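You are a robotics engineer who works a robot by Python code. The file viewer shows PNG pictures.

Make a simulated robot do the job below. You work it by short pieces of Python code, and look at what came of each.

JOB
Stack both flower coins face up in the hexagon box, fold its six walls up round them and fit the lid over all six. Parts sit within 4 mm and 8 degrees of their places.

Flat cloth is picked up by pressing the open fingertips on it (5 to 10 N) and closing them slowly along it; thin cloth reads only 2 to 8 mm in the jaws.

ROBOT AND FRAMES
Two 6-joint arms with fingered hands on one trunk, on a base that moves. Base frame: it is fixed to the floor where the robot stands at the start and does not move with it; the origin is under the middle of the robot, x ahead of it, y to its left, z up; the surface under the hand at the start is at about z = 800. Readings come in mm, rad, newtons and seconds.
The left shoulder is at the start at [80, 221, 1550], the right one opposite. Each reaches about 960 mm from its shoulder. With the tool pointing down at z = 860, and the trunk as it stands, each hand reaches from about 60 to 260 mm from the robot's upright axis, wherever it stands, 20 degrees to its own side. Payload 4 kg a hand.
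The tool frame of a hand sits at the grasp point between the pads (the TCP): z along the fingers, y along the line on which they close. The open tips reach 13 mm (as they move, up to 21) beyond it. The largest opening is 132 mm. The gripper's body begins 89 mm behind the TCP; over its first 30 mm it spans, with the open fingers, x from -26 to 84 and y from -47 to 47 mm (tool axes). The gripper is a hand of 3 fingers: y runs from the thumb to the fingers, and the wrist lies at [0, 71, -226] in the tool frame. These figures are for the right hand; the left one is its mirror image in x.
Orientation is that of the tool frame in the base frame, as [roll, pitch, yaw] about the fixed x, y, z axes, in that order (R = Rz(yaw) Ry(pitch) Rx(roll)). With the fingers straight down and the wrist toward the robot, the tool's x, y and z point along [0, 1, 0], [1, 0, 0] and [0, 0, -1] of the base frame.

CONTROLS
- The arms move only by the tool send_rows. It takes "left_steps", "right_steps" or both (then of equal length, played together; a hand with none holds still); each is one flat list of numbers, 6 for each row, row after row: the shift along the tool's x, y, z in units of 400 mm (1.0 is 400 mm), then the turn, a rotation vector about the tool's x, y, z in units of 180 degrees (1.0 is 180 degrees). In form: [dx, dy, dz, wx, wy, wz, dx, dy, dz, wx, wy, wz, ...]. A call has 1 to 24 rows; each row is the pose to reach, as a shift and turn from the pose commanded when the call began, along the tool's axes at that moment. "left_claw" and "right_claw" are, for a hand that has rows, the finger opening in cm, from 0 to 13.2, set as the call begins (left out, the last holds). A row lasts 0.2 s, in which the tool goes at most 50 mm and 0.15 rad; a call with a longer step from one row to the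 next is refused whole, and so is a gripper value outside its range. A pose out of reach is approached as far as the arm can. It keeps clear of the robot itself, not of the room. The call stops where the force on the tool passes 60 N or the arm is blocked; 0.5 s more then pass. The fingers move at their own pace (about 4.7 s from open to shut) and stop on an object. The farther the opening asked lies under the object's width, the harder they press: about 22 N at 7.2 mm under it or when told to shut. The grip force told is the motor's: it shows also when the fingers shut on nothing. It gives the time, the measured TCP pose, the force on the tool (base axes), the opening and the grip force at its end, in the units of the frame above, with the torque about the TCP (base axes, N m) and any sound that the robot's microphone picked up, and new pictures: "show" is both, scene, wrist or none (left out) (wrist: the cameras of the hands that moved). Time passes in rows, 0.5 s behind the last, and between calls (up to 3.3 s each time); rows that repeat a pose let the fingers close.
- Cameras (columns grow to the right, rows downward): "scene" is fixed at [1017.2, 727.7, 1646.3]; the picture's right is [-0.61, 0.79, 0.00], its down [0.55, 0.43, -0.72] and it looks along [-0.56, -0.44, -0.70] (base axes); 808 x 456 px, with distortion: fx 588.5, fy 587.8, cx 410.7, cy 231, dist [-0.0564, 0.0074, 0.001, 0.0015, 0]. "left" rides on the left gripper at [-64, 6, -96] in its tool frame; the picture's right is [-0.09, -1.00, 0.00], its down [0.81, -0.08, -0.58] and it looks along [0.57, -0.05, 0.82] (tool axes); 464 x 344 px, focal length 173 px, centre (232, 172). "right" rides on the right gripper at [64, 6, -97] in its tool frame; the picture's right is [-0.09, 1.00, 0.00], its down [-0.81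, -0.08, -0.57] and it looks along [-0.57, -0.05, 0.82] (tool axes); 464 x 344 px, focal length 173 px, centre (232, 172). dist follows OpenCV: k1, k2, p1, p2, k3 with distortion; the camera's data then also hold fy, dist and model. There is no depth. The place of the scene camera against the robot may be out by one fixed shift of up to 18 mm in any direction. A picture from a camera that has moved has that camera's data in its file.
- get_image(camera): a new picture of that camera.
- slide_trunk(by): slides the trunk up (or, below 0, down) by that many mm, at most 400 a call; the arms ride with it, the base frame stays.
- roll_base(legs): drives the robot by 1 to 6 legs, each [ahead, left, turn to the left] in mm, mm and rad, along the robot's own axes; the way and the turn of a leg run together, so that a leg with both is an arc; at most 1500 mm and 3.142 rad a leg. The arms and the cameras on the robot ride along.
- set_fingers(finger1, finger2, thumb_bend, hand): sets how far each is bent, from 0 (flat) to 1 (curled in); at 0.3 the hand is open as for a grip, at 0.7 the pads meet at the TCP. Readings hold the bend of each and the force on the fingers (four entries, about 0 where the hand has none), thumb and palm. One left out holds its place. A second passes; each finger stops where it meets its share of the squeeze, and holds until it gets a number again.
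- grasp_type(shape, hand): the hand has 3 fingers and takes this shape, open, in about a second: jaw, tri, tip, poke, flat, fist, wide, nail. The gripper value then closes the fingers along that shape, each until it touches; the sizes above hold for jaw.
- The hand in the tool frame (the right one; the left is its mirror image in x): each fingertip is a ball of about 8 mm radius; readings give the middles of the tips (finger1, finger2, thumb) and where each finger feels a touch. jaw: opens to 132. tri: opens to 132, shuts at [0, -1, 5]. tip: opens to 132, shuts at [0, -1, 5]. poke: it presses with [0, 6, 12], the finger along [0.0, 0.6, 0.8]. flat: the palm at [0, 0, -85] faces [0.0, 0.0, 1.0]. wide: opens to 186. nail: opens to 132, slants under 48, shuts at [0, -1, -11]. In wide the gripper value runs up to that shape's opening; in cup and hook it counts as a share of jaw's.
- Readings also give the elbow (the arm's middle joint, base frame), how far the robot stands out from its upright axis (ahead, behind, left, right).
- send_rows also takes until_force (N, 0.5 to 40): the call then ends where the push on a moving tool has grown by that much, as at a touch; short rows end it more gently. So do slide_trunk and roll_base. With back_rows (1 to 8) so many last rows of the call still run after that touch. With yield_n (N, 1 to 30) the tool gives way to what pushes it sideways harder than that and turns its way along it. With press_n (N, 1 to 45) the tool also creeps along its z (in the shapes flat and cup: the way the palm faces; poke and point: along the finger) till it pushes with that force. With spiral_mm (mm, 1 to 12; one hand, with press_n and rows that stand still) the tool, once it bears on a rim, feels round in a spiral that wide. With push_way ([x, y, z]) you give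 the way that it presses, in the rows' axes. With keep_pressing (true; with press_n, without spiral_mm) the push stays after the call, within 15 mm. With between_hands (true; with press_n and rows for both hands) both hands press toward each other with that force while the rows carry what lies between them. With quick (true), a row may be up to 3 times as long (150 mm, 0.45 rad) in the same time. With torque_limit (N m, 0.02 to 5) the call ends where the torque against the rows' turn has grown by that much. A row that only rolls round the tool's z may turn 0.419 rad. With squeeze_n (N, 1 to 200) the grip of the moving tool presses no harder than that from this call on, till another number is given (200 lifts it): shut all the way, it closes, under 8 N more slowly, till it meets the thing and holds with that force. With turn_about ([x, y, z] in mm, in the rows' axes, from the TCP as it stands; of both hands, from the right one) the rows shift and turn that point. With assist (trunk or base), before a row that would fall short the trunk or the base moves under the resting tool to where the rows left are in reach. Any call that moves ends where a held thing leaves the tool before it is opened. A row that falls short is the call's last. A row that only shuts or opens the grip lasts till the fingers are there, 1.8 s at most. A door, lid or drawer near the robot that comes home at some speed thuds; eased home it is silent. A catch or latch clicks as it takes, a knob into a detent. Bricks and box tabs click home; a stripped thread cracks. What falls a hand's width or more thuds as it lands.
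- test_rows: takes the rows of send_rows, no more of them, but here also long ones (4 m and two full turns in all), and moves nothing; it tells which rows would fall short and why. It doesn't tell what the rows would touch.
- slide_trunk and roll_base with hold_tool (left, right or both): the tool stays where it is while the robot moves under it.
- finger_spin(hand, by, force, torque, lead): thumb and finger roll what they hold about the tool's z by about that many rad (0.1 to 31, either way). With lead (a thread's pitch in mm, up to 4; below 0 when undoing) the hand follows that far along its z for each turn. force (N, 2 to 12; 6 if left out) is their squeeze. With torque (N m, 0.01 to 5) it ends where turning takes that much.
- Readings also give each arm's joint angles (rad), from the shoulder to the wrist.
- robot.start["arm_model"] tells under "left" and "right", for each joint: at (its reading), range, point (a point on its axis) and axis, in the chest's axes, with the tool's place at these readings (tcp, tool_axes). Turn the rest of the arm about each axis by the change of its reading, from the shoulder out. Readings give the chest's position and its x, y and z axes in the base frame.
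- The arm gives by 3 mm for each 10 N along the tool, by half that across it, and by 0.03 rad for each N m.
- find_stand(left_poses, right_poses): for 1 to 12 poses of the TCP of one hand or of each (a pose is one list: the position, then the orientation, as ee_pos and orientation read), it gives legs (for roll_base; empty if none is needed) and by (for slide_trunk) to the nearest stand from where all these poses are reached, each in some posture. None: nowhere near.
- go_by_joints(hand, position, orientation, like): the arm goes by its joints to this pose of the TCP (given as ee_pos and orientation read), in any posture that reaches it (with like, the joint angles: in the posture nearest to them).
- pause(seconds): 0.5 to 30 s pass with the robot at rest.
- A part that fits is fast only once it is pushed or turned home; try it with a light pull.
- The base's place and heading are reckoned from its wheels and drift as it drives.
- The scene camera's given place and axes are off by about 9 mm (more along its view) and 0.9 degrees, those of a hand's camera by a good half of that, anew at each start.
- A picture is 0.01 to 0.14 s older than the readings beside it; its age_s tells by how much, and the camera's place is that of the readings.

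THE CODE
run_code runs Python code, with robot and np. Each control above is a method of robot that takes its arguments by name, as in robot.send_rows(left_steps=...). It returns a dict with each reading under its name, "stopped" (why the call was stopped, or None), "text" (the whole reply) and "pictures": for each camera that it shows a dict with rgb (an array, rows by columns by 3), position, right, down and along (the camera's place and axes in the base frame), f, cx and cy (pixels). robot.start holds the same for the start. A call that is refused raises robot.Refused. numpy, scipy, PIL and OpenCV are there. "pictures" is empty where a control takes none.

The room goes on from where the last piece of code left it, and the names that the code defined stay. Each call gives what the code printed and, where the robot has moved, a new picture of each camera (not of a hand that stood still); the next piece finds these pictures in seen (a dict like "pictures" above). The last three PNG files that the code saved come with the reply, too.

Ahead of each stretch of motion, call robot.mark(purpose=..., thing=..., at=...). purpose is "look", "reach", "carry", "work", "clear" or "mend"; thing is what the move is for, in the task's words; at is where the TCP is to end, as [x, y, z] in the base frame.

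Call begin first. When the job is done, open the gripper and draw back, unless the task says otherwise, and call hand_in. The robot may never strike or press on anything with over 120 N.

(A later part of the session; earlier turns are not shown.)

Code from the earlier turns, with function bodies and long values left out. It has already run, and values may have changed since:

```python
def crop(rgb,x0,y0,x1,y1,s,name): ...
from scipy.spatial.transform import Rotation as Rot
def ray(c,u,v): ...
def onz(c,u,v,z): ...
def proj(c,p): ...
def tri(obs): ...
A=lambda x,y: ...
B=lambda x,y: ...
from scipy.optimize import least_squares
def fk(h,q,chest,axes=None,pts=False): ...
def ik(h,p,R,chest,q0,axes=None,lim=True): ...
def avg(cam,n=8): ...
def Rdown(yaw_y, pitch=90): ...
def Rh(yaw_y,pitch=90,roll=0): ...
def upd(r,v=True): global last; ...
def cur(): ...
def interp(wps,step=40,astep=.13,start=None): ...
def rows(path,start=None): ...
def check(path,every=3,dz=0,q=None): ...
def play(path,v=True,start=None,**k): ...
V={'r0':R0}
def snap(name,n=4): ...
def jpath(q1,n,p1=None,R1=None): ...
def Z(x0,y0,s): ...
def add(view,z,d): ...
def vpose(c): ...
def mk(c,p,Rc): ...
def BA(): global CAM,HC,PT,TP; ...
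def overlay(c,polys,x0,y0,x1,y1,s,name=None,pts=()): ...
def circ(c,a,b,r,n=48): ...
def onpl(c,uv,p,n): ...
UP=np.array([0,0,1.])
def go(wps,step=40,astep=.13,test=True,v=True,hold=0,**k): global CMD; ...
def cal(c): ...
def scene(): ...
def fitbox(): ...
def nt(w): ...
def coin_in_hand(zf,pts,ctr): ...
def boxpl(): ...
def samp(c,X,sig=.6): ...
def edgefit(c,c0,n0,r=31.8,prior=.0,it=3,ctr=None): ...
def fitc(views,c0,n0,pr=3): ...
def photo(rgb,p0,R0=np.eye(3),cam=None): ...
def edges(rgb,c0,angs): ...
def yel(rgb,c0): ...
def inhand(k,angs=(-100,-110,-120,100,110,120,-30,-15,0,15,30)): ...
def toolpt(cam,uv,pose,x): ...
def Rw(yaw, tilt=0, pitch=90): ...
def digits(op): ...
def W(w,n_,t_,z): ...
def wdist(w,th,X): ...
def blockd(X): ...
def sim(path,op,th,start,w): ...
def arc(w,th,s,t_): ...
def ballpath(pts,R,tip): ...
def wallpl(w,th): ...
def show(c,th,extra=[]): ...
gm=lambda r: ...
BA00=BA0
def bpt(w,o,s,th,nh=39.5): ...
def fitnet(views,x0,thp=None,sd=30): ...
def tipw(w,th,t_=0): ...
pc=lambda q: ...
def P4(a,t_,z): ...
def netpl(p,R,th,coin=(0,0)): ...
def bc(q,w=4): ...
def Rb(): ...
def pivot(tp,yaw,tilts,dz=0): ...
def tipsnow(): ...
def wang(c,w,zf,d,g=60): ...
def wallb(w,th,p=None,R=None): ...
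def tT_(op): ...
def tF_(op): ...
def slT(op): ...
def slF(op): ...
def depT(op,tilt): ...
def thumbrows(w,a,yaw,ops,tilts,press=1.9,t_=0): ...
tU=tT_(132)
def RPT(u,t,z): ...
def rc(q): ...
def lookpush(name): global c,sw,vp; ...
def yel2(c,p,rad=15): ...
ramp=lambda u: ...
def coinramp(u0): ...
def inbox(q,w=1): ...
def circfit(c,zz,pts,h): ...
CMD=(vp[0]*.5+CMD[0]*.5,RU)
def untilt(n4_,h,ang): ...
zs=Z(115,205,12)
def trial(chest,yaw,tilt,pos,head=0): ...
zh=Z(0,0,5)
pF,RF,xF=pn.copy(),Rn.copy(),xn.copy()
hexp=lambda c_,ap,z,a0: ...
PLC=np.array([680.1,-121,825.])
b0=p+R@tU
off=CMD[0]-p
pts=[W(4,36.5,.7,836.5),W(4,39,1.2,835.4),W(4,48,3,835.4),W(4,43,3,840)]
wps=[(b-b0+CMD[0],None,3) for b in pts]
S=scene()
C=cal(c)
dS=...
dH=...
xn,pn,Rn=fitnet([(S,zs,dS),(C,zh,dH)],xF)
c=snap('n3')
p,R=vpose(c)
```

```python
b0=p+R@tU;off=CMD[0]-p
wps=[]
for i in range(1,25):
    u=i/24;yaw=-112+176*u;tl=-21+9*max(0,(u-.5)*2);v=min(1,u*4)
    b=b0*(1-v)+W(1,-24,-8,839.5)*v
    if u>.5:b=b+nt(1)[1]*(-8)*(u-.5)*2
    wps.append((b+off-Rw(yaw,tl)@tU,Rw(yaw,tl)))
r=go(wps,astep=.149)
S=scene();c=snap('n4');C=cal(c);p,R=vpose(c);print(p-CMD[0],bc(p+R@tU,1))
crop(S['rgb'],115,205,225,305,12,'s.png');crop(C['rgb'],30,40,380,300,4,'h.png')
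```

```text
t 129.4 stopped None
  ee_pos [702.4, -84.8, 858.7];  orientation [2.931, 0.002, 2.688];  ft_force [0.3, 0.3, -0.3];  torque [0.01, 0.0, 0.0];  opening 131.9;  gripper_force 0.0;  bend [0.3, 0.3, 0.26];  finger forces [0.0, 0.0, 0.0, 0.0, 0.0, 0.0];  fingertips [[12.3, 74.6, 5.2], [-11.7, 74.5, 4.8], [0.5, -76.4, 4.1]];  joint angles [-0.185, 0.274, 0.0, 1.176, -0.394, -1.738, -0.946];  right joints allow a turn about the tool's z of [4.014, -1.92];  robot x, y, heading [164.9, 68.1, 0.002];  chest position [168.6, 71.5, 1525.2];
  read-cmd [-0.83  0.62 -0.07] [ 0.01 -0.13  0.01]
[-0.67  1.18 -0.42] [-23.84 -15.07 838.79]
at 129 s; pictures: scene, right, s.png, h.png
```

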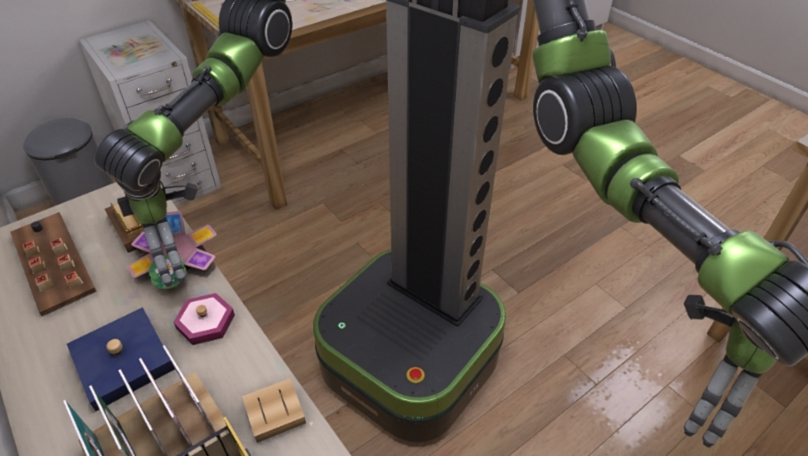

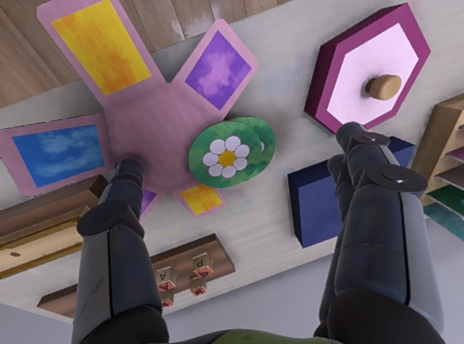

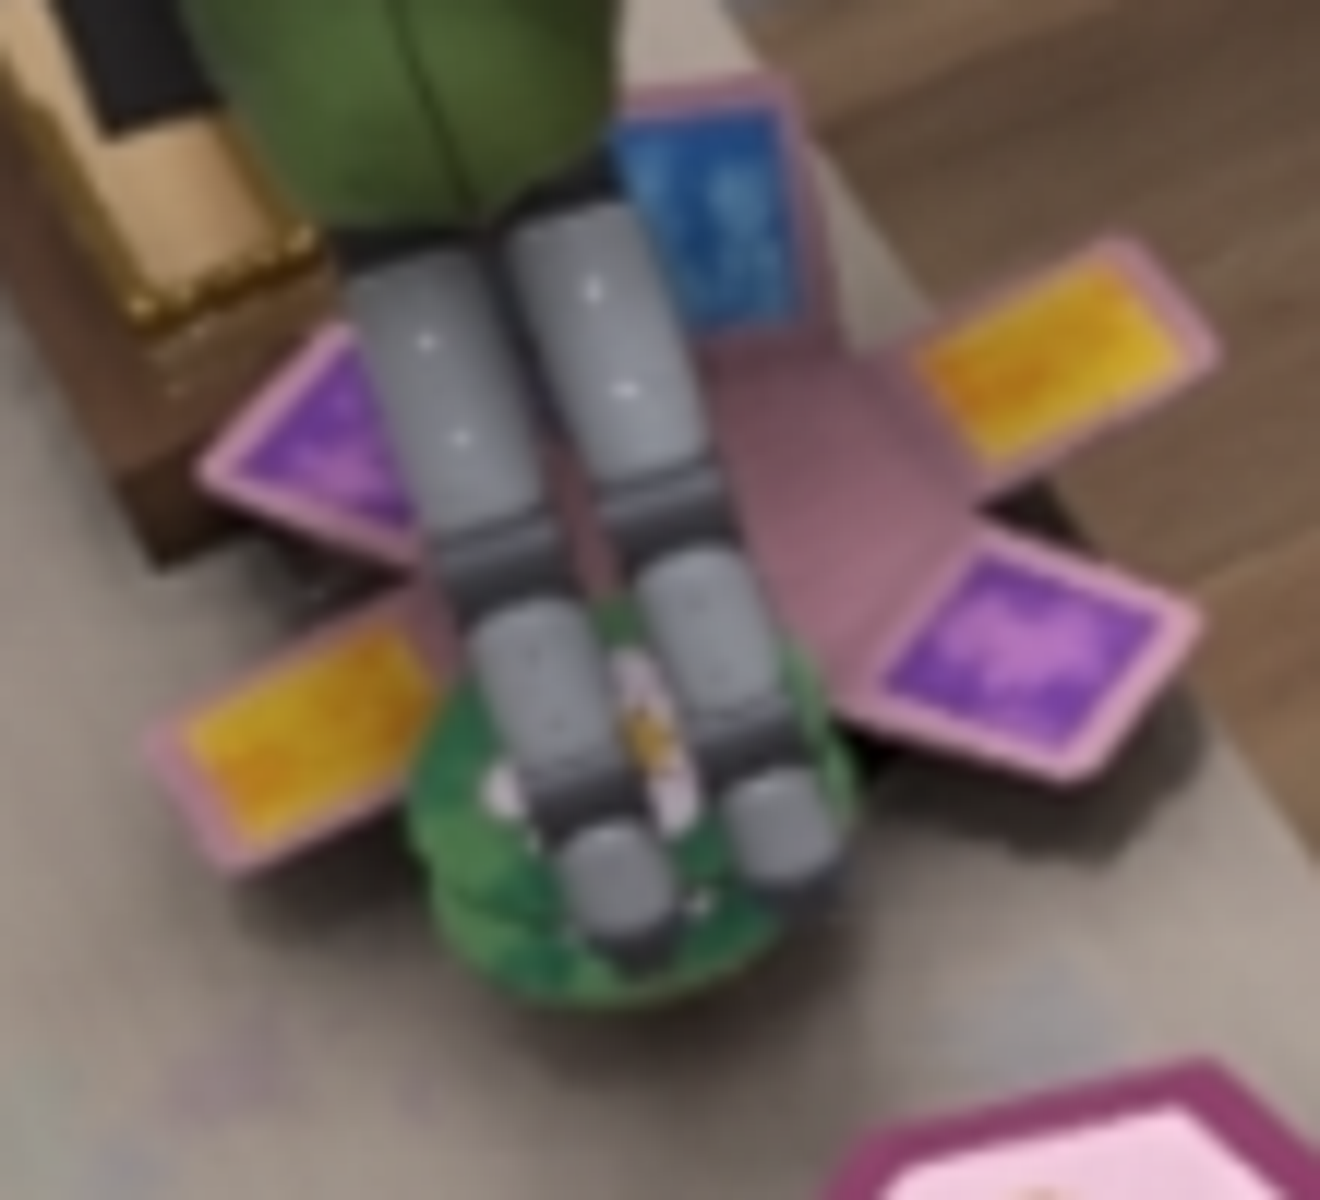

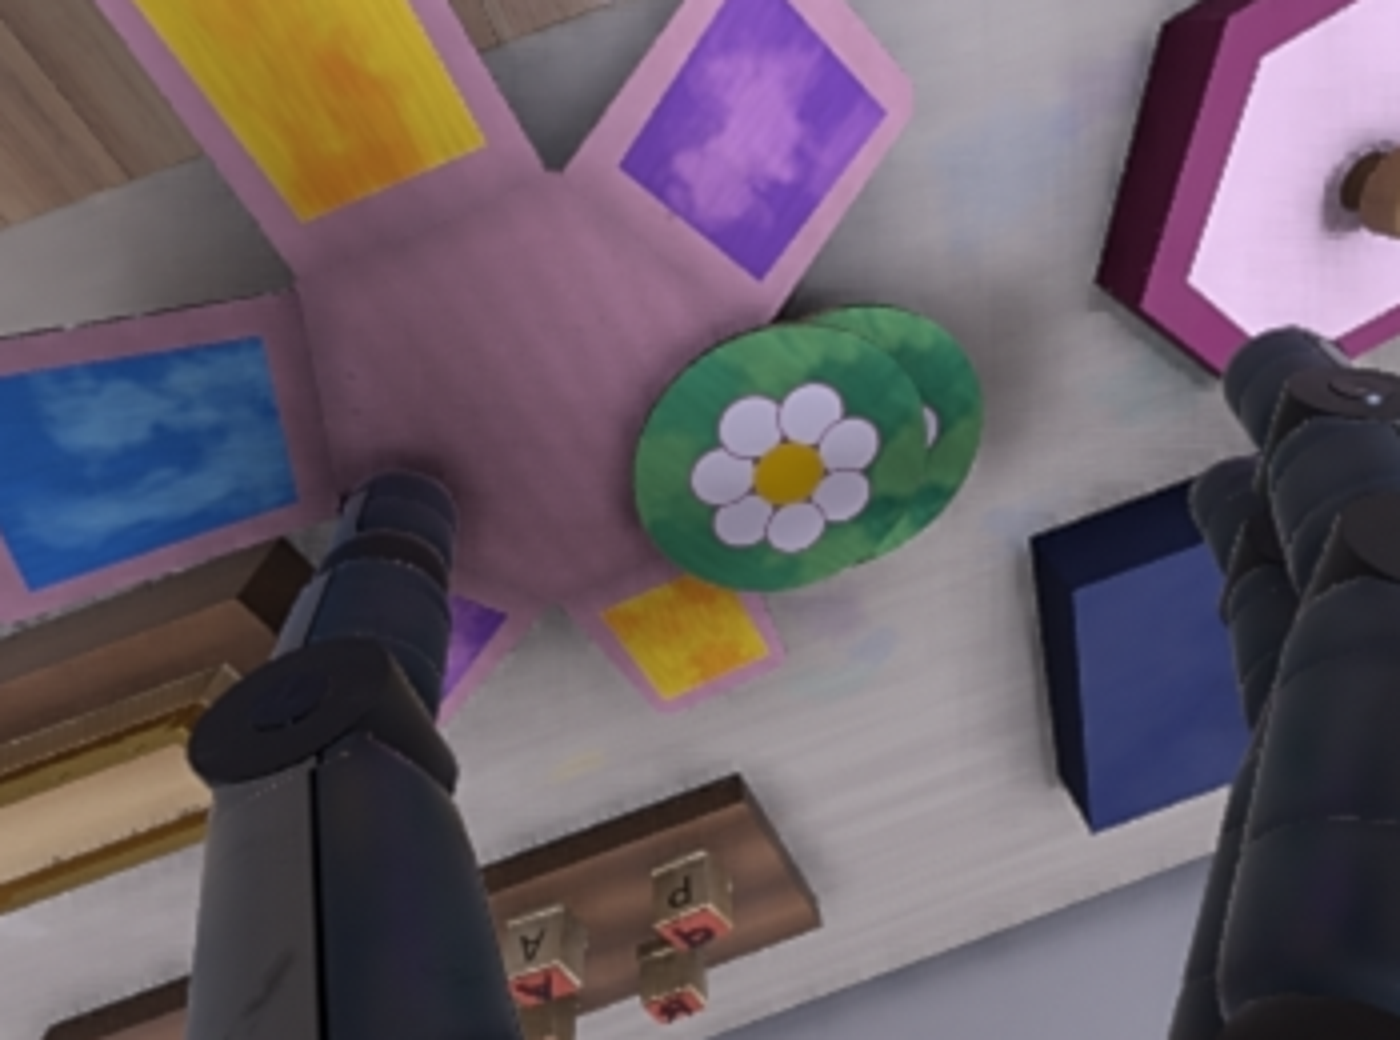

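```python
zh=Z(30,40,4)
dS={(5,0,1):(408,535),(5,1,1):(230,470),
(3,0,1):(912,362),(3,0,-1):(990,473),(3,1,1):(1107,256),(3,1,-1):(1186,360),
(2,0,1):(987,550),(2,0,-1):(876,692),(2,1,1):(1168,620),(2,1,-1):(1062,757),
(0,0,-1):(392,615),(0,1,-1):(178,730),(0,1,1):(255,848),(4,1,-1):(778,103),(4,0,-1):(806,317)}
dH={(3,0,1):(304,224),(3,0,-1):(487,144),(2,0,1):(618,165),(2,0,-1):(762,281),(2,1,-1):(887,114),(4,0,-1):(261,335),(4,0,1):(299,500),(4,1,1):(30,594),(0,0,-1):(599,612),(0,1,-1):(667,702),(0,1,1):(770,655),(5,0,1):(508,614),'c':(789,475)}
xn,pn,Rn=fitnet([(S,zs,dS),(C,zh,dH)],xF)
print('thumb',inbox(p+R@tU,1))
def disc3(c,zz,pts,x0,r=31.8):
    def f(x):
        nrm=Rn@Rot.from_euler('z',60,degrees=True).apply([np.sin(x[3]),0,np.cos(x[3])]);cc=pn+Rn@Rot.from_euler('z',60,degrees=True).apply(x[:3])
        return [np.linalg.norm(onpl(c,zz(*q),cc,nrm)-cc)-r for q in pts]+[x[3]*5]
    s=least_squares(f,x0);return s.x,np.round(s.fun,2)
topp=[(637,480),(655,410),(710,352),(790,323),(870,341),(916,392),(926,445),(905,510),(850,566),(770,591),(700,580),(655,540)]
lowp=[(815,316),(870,306),(930,320),(972,362),(983,415),(962,480),(915,534),(880,555)]
print(disc3(C,zh,topp,[46,-5,6,0]),disc3(C,zh,lowp,[62,-1,3,0]))
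for h in(6,4):print(circfit(C,zh,topp,h),circfit(C,zh,lowp,h-3))
```

```text
centre [ 675.85 -121.82  828.09] shift [-13.36  -8.46   1.58] tilt 4.2 toward 42.0 rot [-2.61  3.34  7.24] walls [ 1.55 -0.    0.25  1.37 46.71  1.05] coin [27.82 37.58] rms 0.35
thumb [-24.04 -15.     9.06]
(array([46.6 , -5.11,  5.71,  0.03]), array([-0.35, -0.06,  0.16,  0.44,  0.03, -0.29, -0.23, -0.1 ,  0.37, -0.  ,  0.25, -0.24,  0.15])) (array([60.61, -0.64,  3.03,  0.04]), array([ 0.11, -0.14, -0.12,  0.13,  0.21, -0.25, -0.03,  0.09,  0.2 ]))
(array([46.28, -4.98]), array([-0.71, -0.58, -0.26,  0.3 ,  0.1 , -0.32, -0.53, -0.67, -0.15, -0.13,  0.31, -0.32])) (array([59.89, -0.59]), array([-0.52, -0.33,  0.09,  0.39,  0.22, -0.53, -0.32, -0.05]))
(array([46.98, -6.04]), array([-0.22, -0.11,  0.2 ,  0.78,  0.59,  0.19, -0.  , -0.13,  0.42,  0.43,  0.85,  0.19])) (array([61.39, -1.3 ]), array([-0.03, -0.06,  0.13,  0.28,  0.09, -0.54, -0.03,  0.45]))
at 129 s; pictures: none, as the robot has not moved
```

```python
BC=np.array([pn[0],pn[1],826.5]);BA0=BA00+np.degrees(xn[5]);CMD=(p,CMD[1])
YW=64.5;ax=np.array([np.cos(np.radians(YW)),np.sin(np.radians(YW)),0])
lowc=W(1,60.6,-.6,0)
tTh=np.array([0,-42.5,4.2]);tFi=np.array([0,66,5.])
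R1=Rw(YW,1.5);fb=lowc+ax*42+UP*833.2;P1=fb-R1@tFi;print(bc(P1+R1@tTh,1))
robot.mark(purpose='mend',thing='flower coins',at=P1.tolist())
r=go([(W(1,-24,-20,838)-Rw(YW,0)@tU,Rw(YW,0))],astep=.07,v=False)
r=upd(robot.set_fingers(finger1=.345,finger2=.345,thumb_bend=.50,hand='right'))
r=go([(P1,R1,3)],hold=2)
S=scene();c=snap('n5');C=cal(c);p,R=vpose(c);print(p-CMD[0],tipsnow())
crop(S['rgb'],115,205,225,305,12,'s.png');crop(C['rgb'],30,40,380,300,4,'h.png')
```

```text
[ -2.73 -20.71 836.84]
  read-cmd [ 2.79 -0.11  0.7 ] [0.02 0.25 0.08]
t 131.9 stopped None
  ee_pos [708.9, -85.8, 842.6];  orientation [-3.141, -0.004, 2.698];  ft_force [-0.5, -0.7, -0.3];  mean force [0.06, 0.19, -0.24];  torque [0.02, 0.01, 0.01];  opening 119.1;  gripper_force 0.0;  bend [0.32, 0.33, 0.34];  finger forces [0.0, 0.0, 0.1, 0.0, 0.0, 0.0];  fingertips [[11.9, 72.0, 5.4], [-11.5, 67.6, 4.9], [-0.8, -62.8, 6.1]];  joint angles [-0.258, 0.422, 0.0, 0.874, -0.524, -1.763, -0.85];  robot x, y, heading [164.9, 68.1, 0.002];  chest position [169.1, 72.5, 1527.2];
t 133.6 stopped None
  ee_pos [708.7, -101.4, 839.3];  orientation [-3.119, -0.004, 2.699];  ft_force [0.0, 1.0, 0.6];  mean force [-0.04, -0.22, 0.15];  torque [-0.02, 0.02, -0.01];  opening 95.5;  gripper_force 0.1;  bend [0.34, 0.34, 0.5];  finger forces [0.0, 0.0, 0.0, 0.0, 0.1, 0.1];  fingertips [[11.9, 67.6, 4.7], [-11.6, 66.7, 5.3], [-0.8, -42.4, 4.1]];  joint angles [-0.236, 0.435, 0.0, 0.841, -0.546, -1.749, -0.864];  right joints allow a turn about the tool's z of [4.014, -1.92];  robot x, y, heading [164.9, 68.1, 0.002];  chest position [169.0, 72.4, 1527.2];
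  read-cmd [ 1.26 -1.88 -0.63] [0.28 0.12 0.14]
[ 1.66 -1.57 -0.82] [[ 727.  -35.  835.]
 [ 748.  -45.  835.]
 [ 691. -138.  838.]]
at 134 s; pictures: scene, right, s.png, h.png
```

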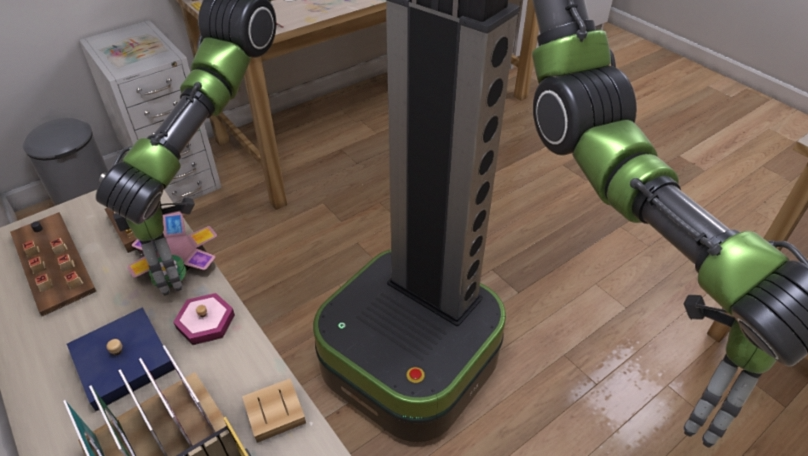

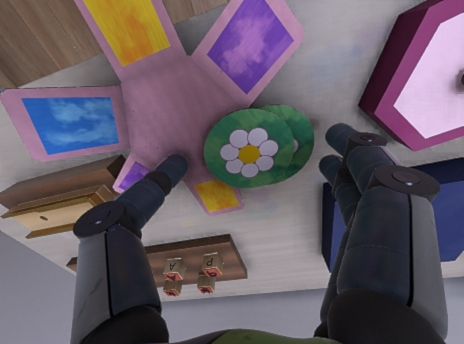

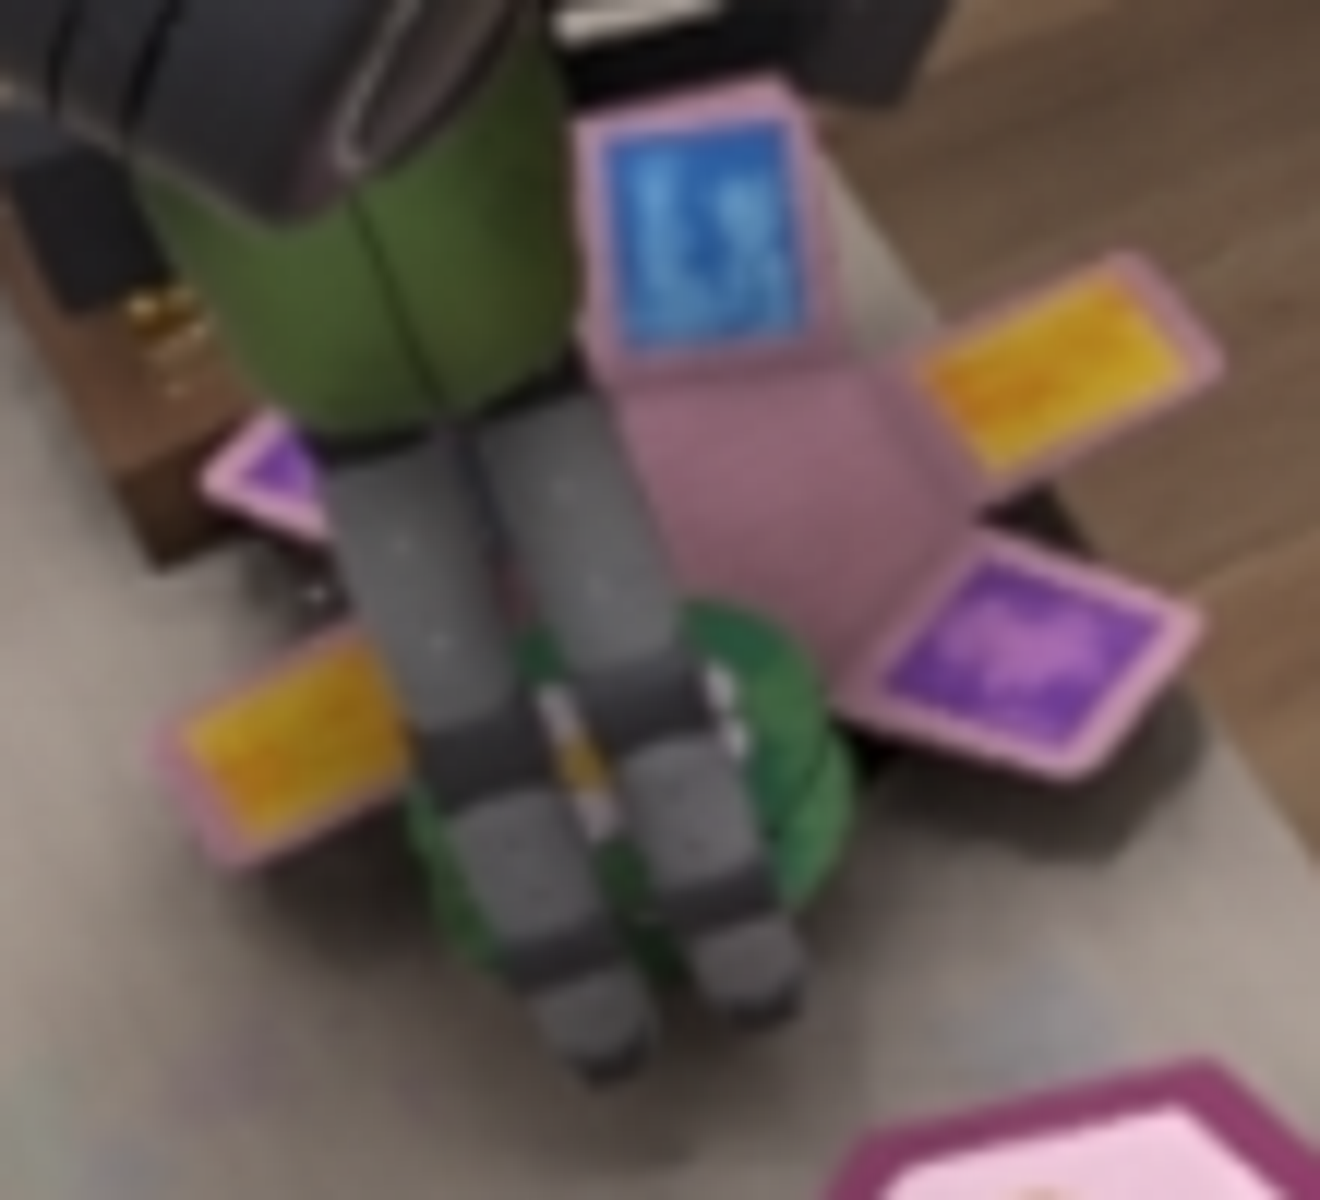

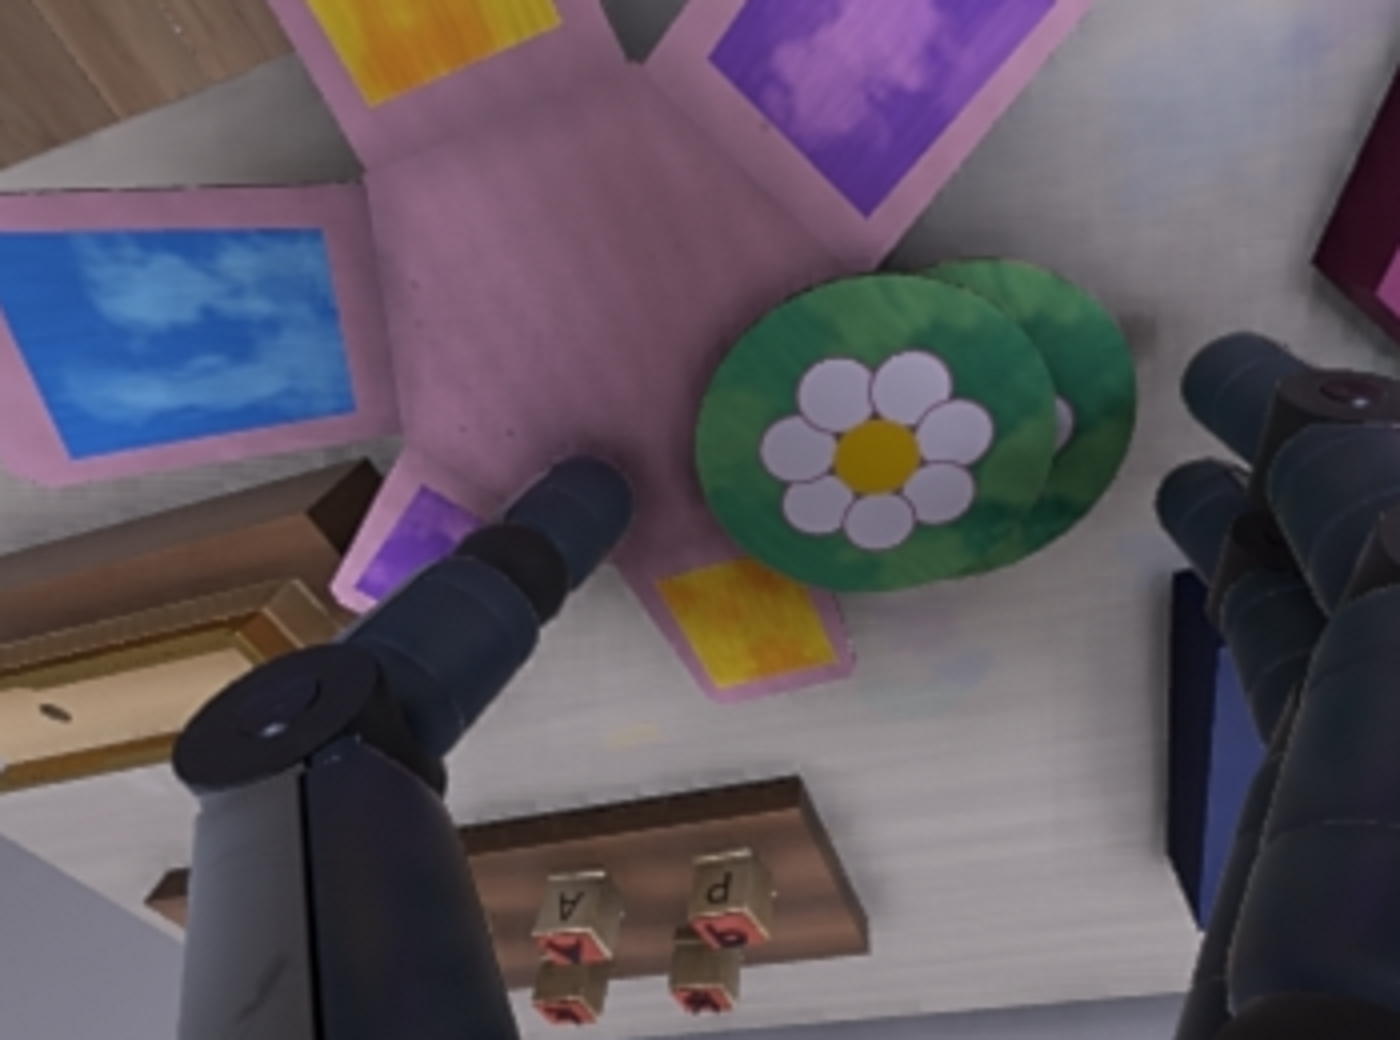

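```python
dS={(5,1,1):(233,480),
(3,0,1):(914,372),(3,0,-1):(992,480),(3,1,1):(1112,270),(3,1,-1):(1190,368),
(2,0,1):(987,555),(2,0,-1):(876,692),(2,1,1):(1168,623),(2,1,-1):(1062,757),
(0,1,-1):(180,732),(0,1,1):(257,845),(4,1,-1):(787,118),(4,0,-1):(810,337),(4,1,1):(603,140),(4,0,1):(626,356)}
dH={(3,0,1):(371,108),(3,0,-1):(564,22),(2,0,1):(707,58),(2,0,-1):(868,219),(4,0,-1):(323,228),(4,0,1):(357,411),(4,1,1):(72,463),(0,0,-1):(654,581),(0,1,-1):(721,691),(0,1,1):(838,660),(5,0,-1):(424,484),(5,1,-1):(353,586),'c':(877,456)}
xn,pn,Rn=fitnet([(S,zs,dS),(C,zh,dH)],xF,sd=2)
def rimpts(c,zz,pts,cen,ch=lambda im:im.sum(2),w=2.):
    from scipy.ndimage import map_coordinates
    out=[];im=c['rgb'].astype(float);c0=np.array(zz(*cen))
    for q in pts:
        u=np.array(zz(*q));d=(u-c0)/np.linalg.norm(u-c0);s=np.arange(-w,w+.01,.1);X=u+s[:,None]*d
        g=map_coordinates(im[...,1]-im[...,0],[X[:,1],X[:,0]],order=3);out.append(tuple(u+d*s[np.argmin(np.gradient(g))]))
    return out
I_=lambda x,y:(x,y)
topp=[(697,450),(715,375),(770,308),(870,274),(960,289),(1030,340),(1057,420),(1035,505),(975,565),(880,592),(790,575),(720,515)]
lowp=[(930,267),(985,258),(1060,276),(1115,325),(1137,400),(1118,475),(1060,542),(990,573)]
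xt,ft=disc3(C,zh,topp,[46,-5,6,0]);xl,fl=disc3(C,zh,lowp,[62,-1,3,0]);print(xt,ft,xl,fl)
for tp in c['tips']: print(inbox(p+R@tp),(p+R@tp)[2])
```

```text
centre [ 676.21 -122.36  826.56] shift [-13.    -9.     0.06] tilt 2.2 toward 31.0 rot [-1.04  1.99  7.35] walls [ 1.22 -0.   -0.95  0.72 44.32 -0.31] coin [27.24 37.73] rms 0.51
[46.26 -5.43  5.21 -0.04] [ 0.12 -0.36  0.2   0.12 -0.03  0.18 -0.27 -0.17  0.24  0.02  0.02 -0.08 -0.2 ] [59.32 -0.66  4.45 -0.01] [-0.27  0.22  0.22 -0.03 -0.24 -0.12  0.35 -0.15 -0.03]
[98.39 22.32  9.81] 832.883854414586
[104.64  -0.36   9.61] 832.2123271176242
[ -2.62 -23.04   9.57] 835.9828304212267
at 134 s; pictures: none, as the robot has not moved
```

```python
BC=np.array([pn[0],pn[1],826.5]);BA0=BA00+np.degrees(xn[5]);CMD=(p,R)
def pose2(fb,zt,yaw,tF=tFi,tT=tTh):
    d=tF-tT;tl=np.degrees(np.arcsin((zt-fb[2])/np.linalg.norm(d))-np.arctan2(d[2],d[1]));R=Rw(yaw,tl);return fb-R@tF,R
tFi=np.array([0,67,5.])
wps=[pose2(W(1,97.5,11.6,831.),836.0,YW,tFi)+(3,),pose2(W(1,89,9.6,831.3),836.1,YW,tFi)+(3,),pose2(W(1,83,8.6,833.2),836.2,YW,tFi)+(3,),pose2(W(1,70,7,834.2),837.2,YW,tFi)+(3,)]
robot.mark(purpose='mend',thing='flower coins',at=wps[-1][0].tolist())
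r=go(wps,squeeze_n=2)
S=scene();c=snap('n6');C=cal(c);p,R=vpose(c);print(p-CMD[0])
crop(S['rgb'],115,205,225,305,12,'s.png');crop(C['rgb'],60,20,410,280,4,'h.png')
```

```text
t 136.7 stopped None
  ee_pos [690.8, -125.4, 843.5];  orientation [-3.117, 0.006, 2.699];  ft_force [0.0, -0.1, 0.7];  torque [0.0, 0.02, -0.04];  opening 95.5;  gripper_force 0.0;  bend [0.34, 0.34, 0.5];  finger forces [0.1, 0.1, 0.0, 0.0, 0.0, 0.0];  fingertips [[11.9, 67.6, 4.7], [-11.6, 66.7, 5.3], [-0.8, -42.4, 4.1]];  joint angles [-0.199, 0.339, 0.0, 0.998, -0.576, -1.777, -0.922];  right joints allow a turn about the tool's z of [4.014, -1.92];  robot x, y, heading [164.9, 68.1, 0.002];  chest position [169.3, 72.2, 1524.6];
  read-cmd [0.76 1.37 2.95] [-0.38 -0.2   0.14]
[0.94 1.58 2.26]
at 137 s; pictures: scene, right, s.png, h.png
```

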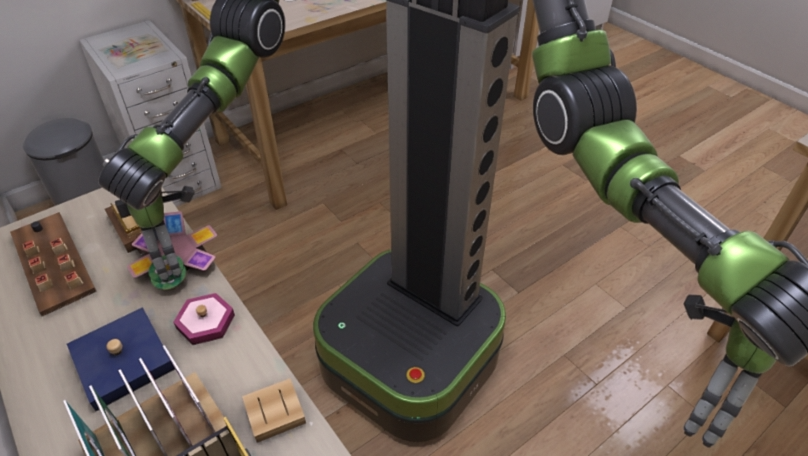

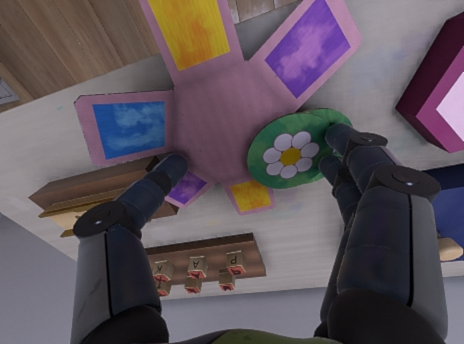

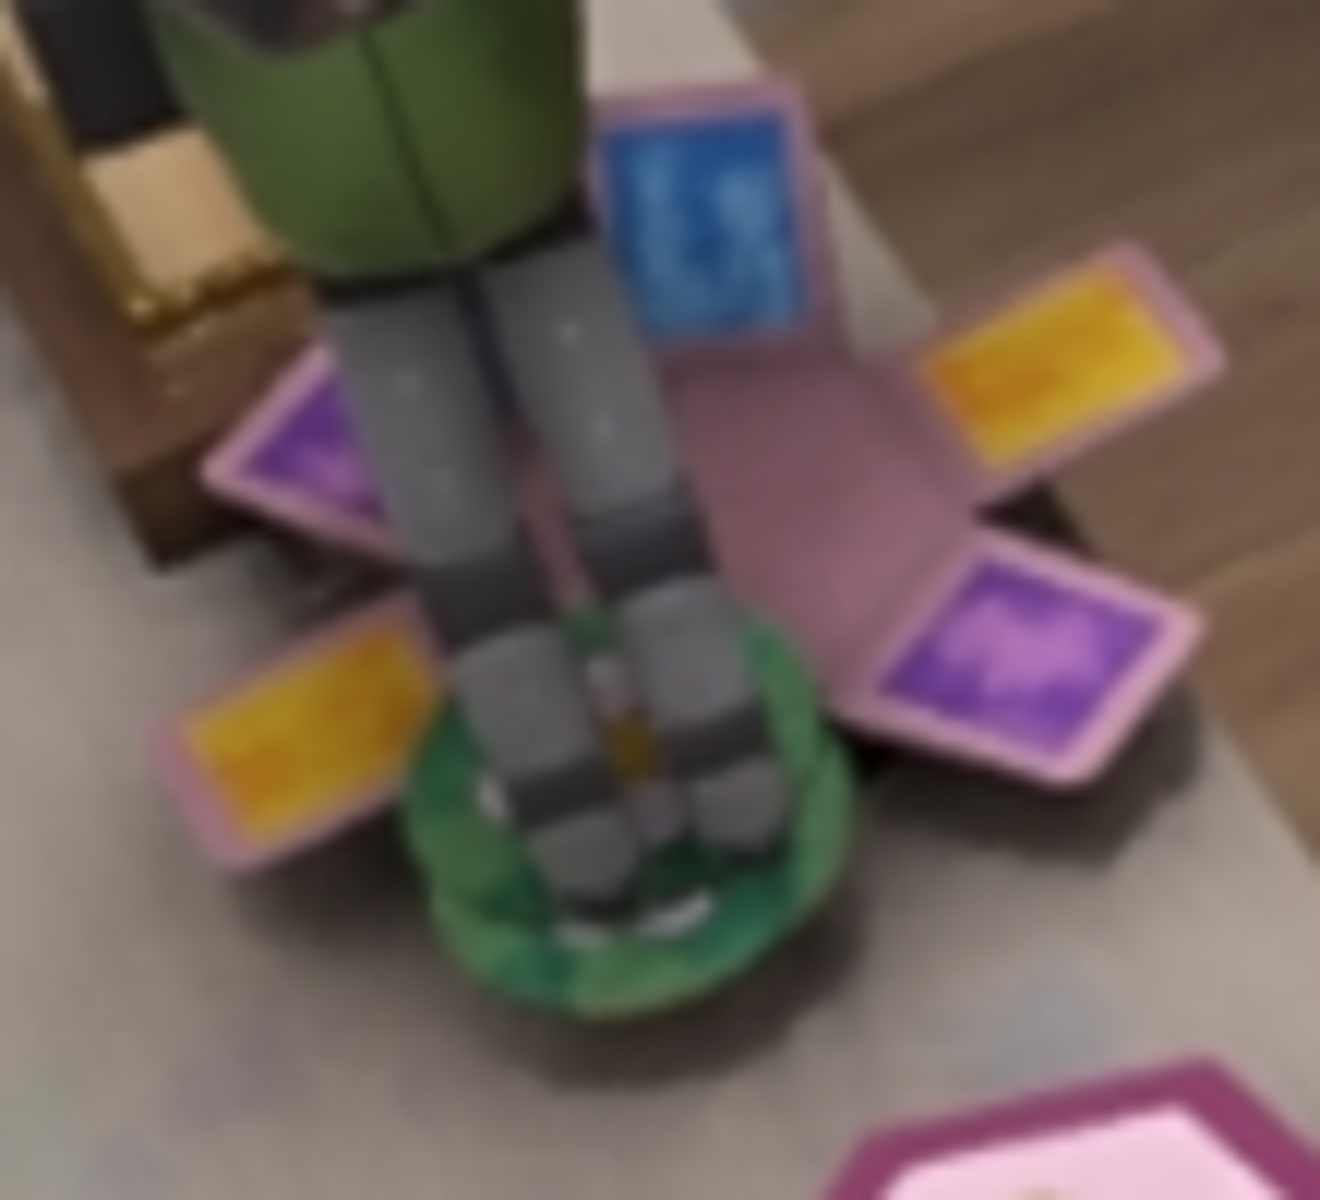

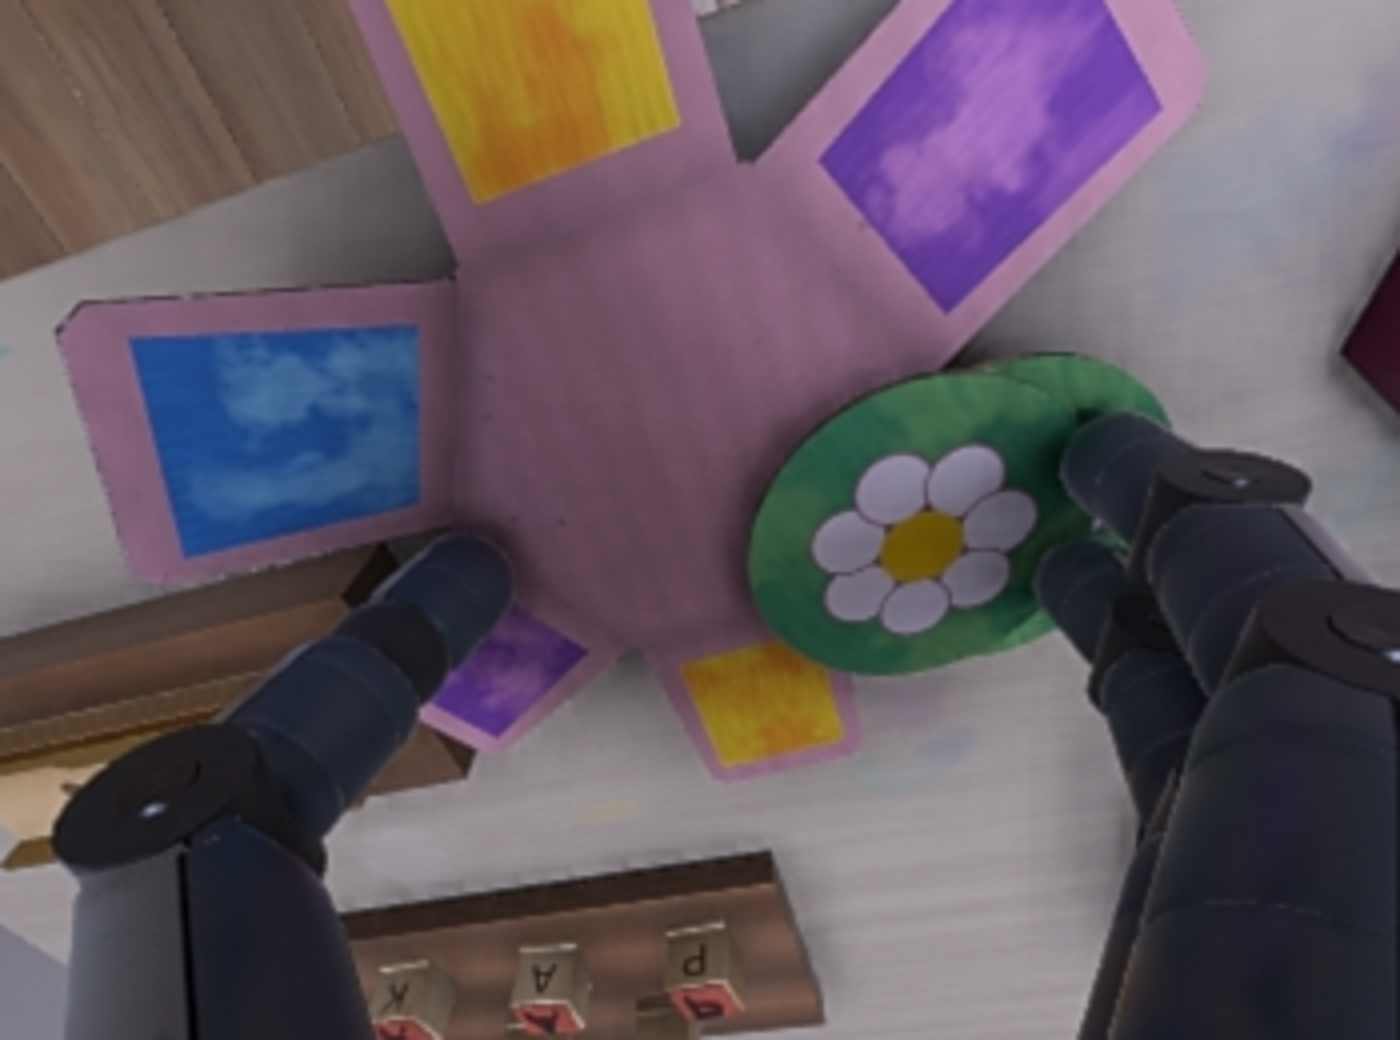

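```python
zh=Z(60,20,4)
dH6={(3,0,1):(479,205),(3,0,-1):(682,124),(2,0,1):(817,160),(2,0,-1):(947,316),(2,1,-1):(1164,107),(4,0,-1):(419,324),(4,0,1):(421,503),(4,1,1):(183,561),(4,1,-1):(129,338),(0,0,-1):(680,665),(0,1,-1):(728,768),(0,1,1):(846,740),(5,0,1):(590,652),(5,1,1):(499,739),'c':(923,546)}
xn,pn,Rn=fitnet([(C,zh,dH6)],xF*np.r_[np.ones(6),0,0,0,0,1,0,1,1],sd=np.array([.5,.5,.5,.5,30,.5]))
print('z at pivot',(pn+Rn@tipw(1,90)*[1,1,0]+Rn[2]@(tipw(1,90)*[1,1,0])*UP)[2])
for tp in c['tips']: print(inbox(p+R@tp),(p+R@tp)[2])
p5,R5=vpose(V['n5']);x5,pn,Rn=fitnet([(cal(V['n5']),Z(30,40,4),dH)],xF*np.r_[np.ones(6),0,0,0,0,1,0,1,1],sd=np.array([.5,.5,.5,.5,30,.5]))
print('z at pivot',(pn[2]+Rn[2]@(tipw(1,90)*[1,1,0])))
for tp in c['tips']: print(inbox(p5+R5@tp),(p5+R5@tp)[2])
```

```text
centre [ 676.18 -121.22  828.67] shift [-13.03  -7.85   2.17] tilt 3.7 toward 45.0 rot [-2.41  2.76  6.93] walls [ 0.03  0.   -0.01 -0.   46.22 -0.07] coin [27.59 37.08] rms 0.37
z at pivot 826.1506363941231
[67.14 18.71 11.98] 836.3850175413564
[73.56 -3.92 11.99] 835.9323159135236
[-33.5  -27.39   9.02] 839.749238593743
centre [ 676.06 -122.39  826.78] shift [-13.15  -9.03   0.27] tilt 1.6 toward 35.0 rot [-0.81  1.33  7.28] walls [ 0.02 -0.    0.   -0.   48.25 -0.08] coin [26.95 37.92] rms 0.41
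z at pivot 825.7291895758899
[98.6 22.3  8.6] 832.883854414586
[104.87  -0.37   8.22] 832.2123271176242
[ -2.36 -23.18   9.28] 835.9828304212267
at 137 s; pictures: none, as the robot has not moved
```

```python
CMD=(p-UP*.8,R);BC=np.array([676.1,-121.7,826.5]);BA0=BA00+7.1
wps=[pose2(W(1,85,9,836.5),838.5,YW,tFi)+(8,),pose2(W(1,101,12.4,834.5),836.3,YW,tFi)+(8,),pose2(W(1,101,12.4,829),835.6,YW,tFi)+(3,),pose2(W(1,87,9.3,829.5),835.6,YW,tFi)+(3,)]
robot.mark(purpose='mend',thing='flower coins',at=wps[-1][0].tolist())
r=go(wps)
def look(nm,box=(60,20,410,280),s=4):
    global S,c,C,p,R,zh
    S=scene();c=snap(nm);C=cal(c);p,R=vpose(c);print('vpose-cmd',p-CMD[0]);zh=Z(box[0],box[1],s)
    crop(S['rgb'],115,205,225,305,12,'s.png');crop(C['rgb'],*box,s,'h.png')
    for tp in c['tips']: print(bc(p+R@tp,1),end=' ')
look('n7')
```

```text
t 139.3 stopped None
  ee_pos [698.0, -111.9, 838.9];  orientation [-3.094, 0.001, 2.697];  ft_force [0.8, 0.5, -0.2];  torque [-0.01, 0.02, 0.02];  opening 95.5;  gripper_force 0.1;  bend [0.34, 0.34, 0.5];  finger forces [0.1, 0.1, 0.1, 0.0, 0.1, 0.1];  fingertips [[11.9, 67.6, 4.7], [-12.2, 68.2, 5.0], [-0.8, -42.4, 4.1]];  joint angles [-0.227, 0.403, 0.0, 0.881, -0.572, -1.766, -0.873];  right joints allow a turn about the tool's z of [4.014, -1.92];  robot x, y, heading [164.9, 68.1, 0.002];  chest position [169.4, 72.1, 1524.6];
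  read-cmd [-2.24  0.25  1.16] [ 0.02 -0.07  0.03]
vpose-cmd [-1.55 -0.04  0.8 ]
[ 82.85  21.96 830.6 ] [ 90.77  -0.81 830.27] [-17.86 -23.69 836.48]
at 139 s; pictures: scene, right, s.png, h.png
```

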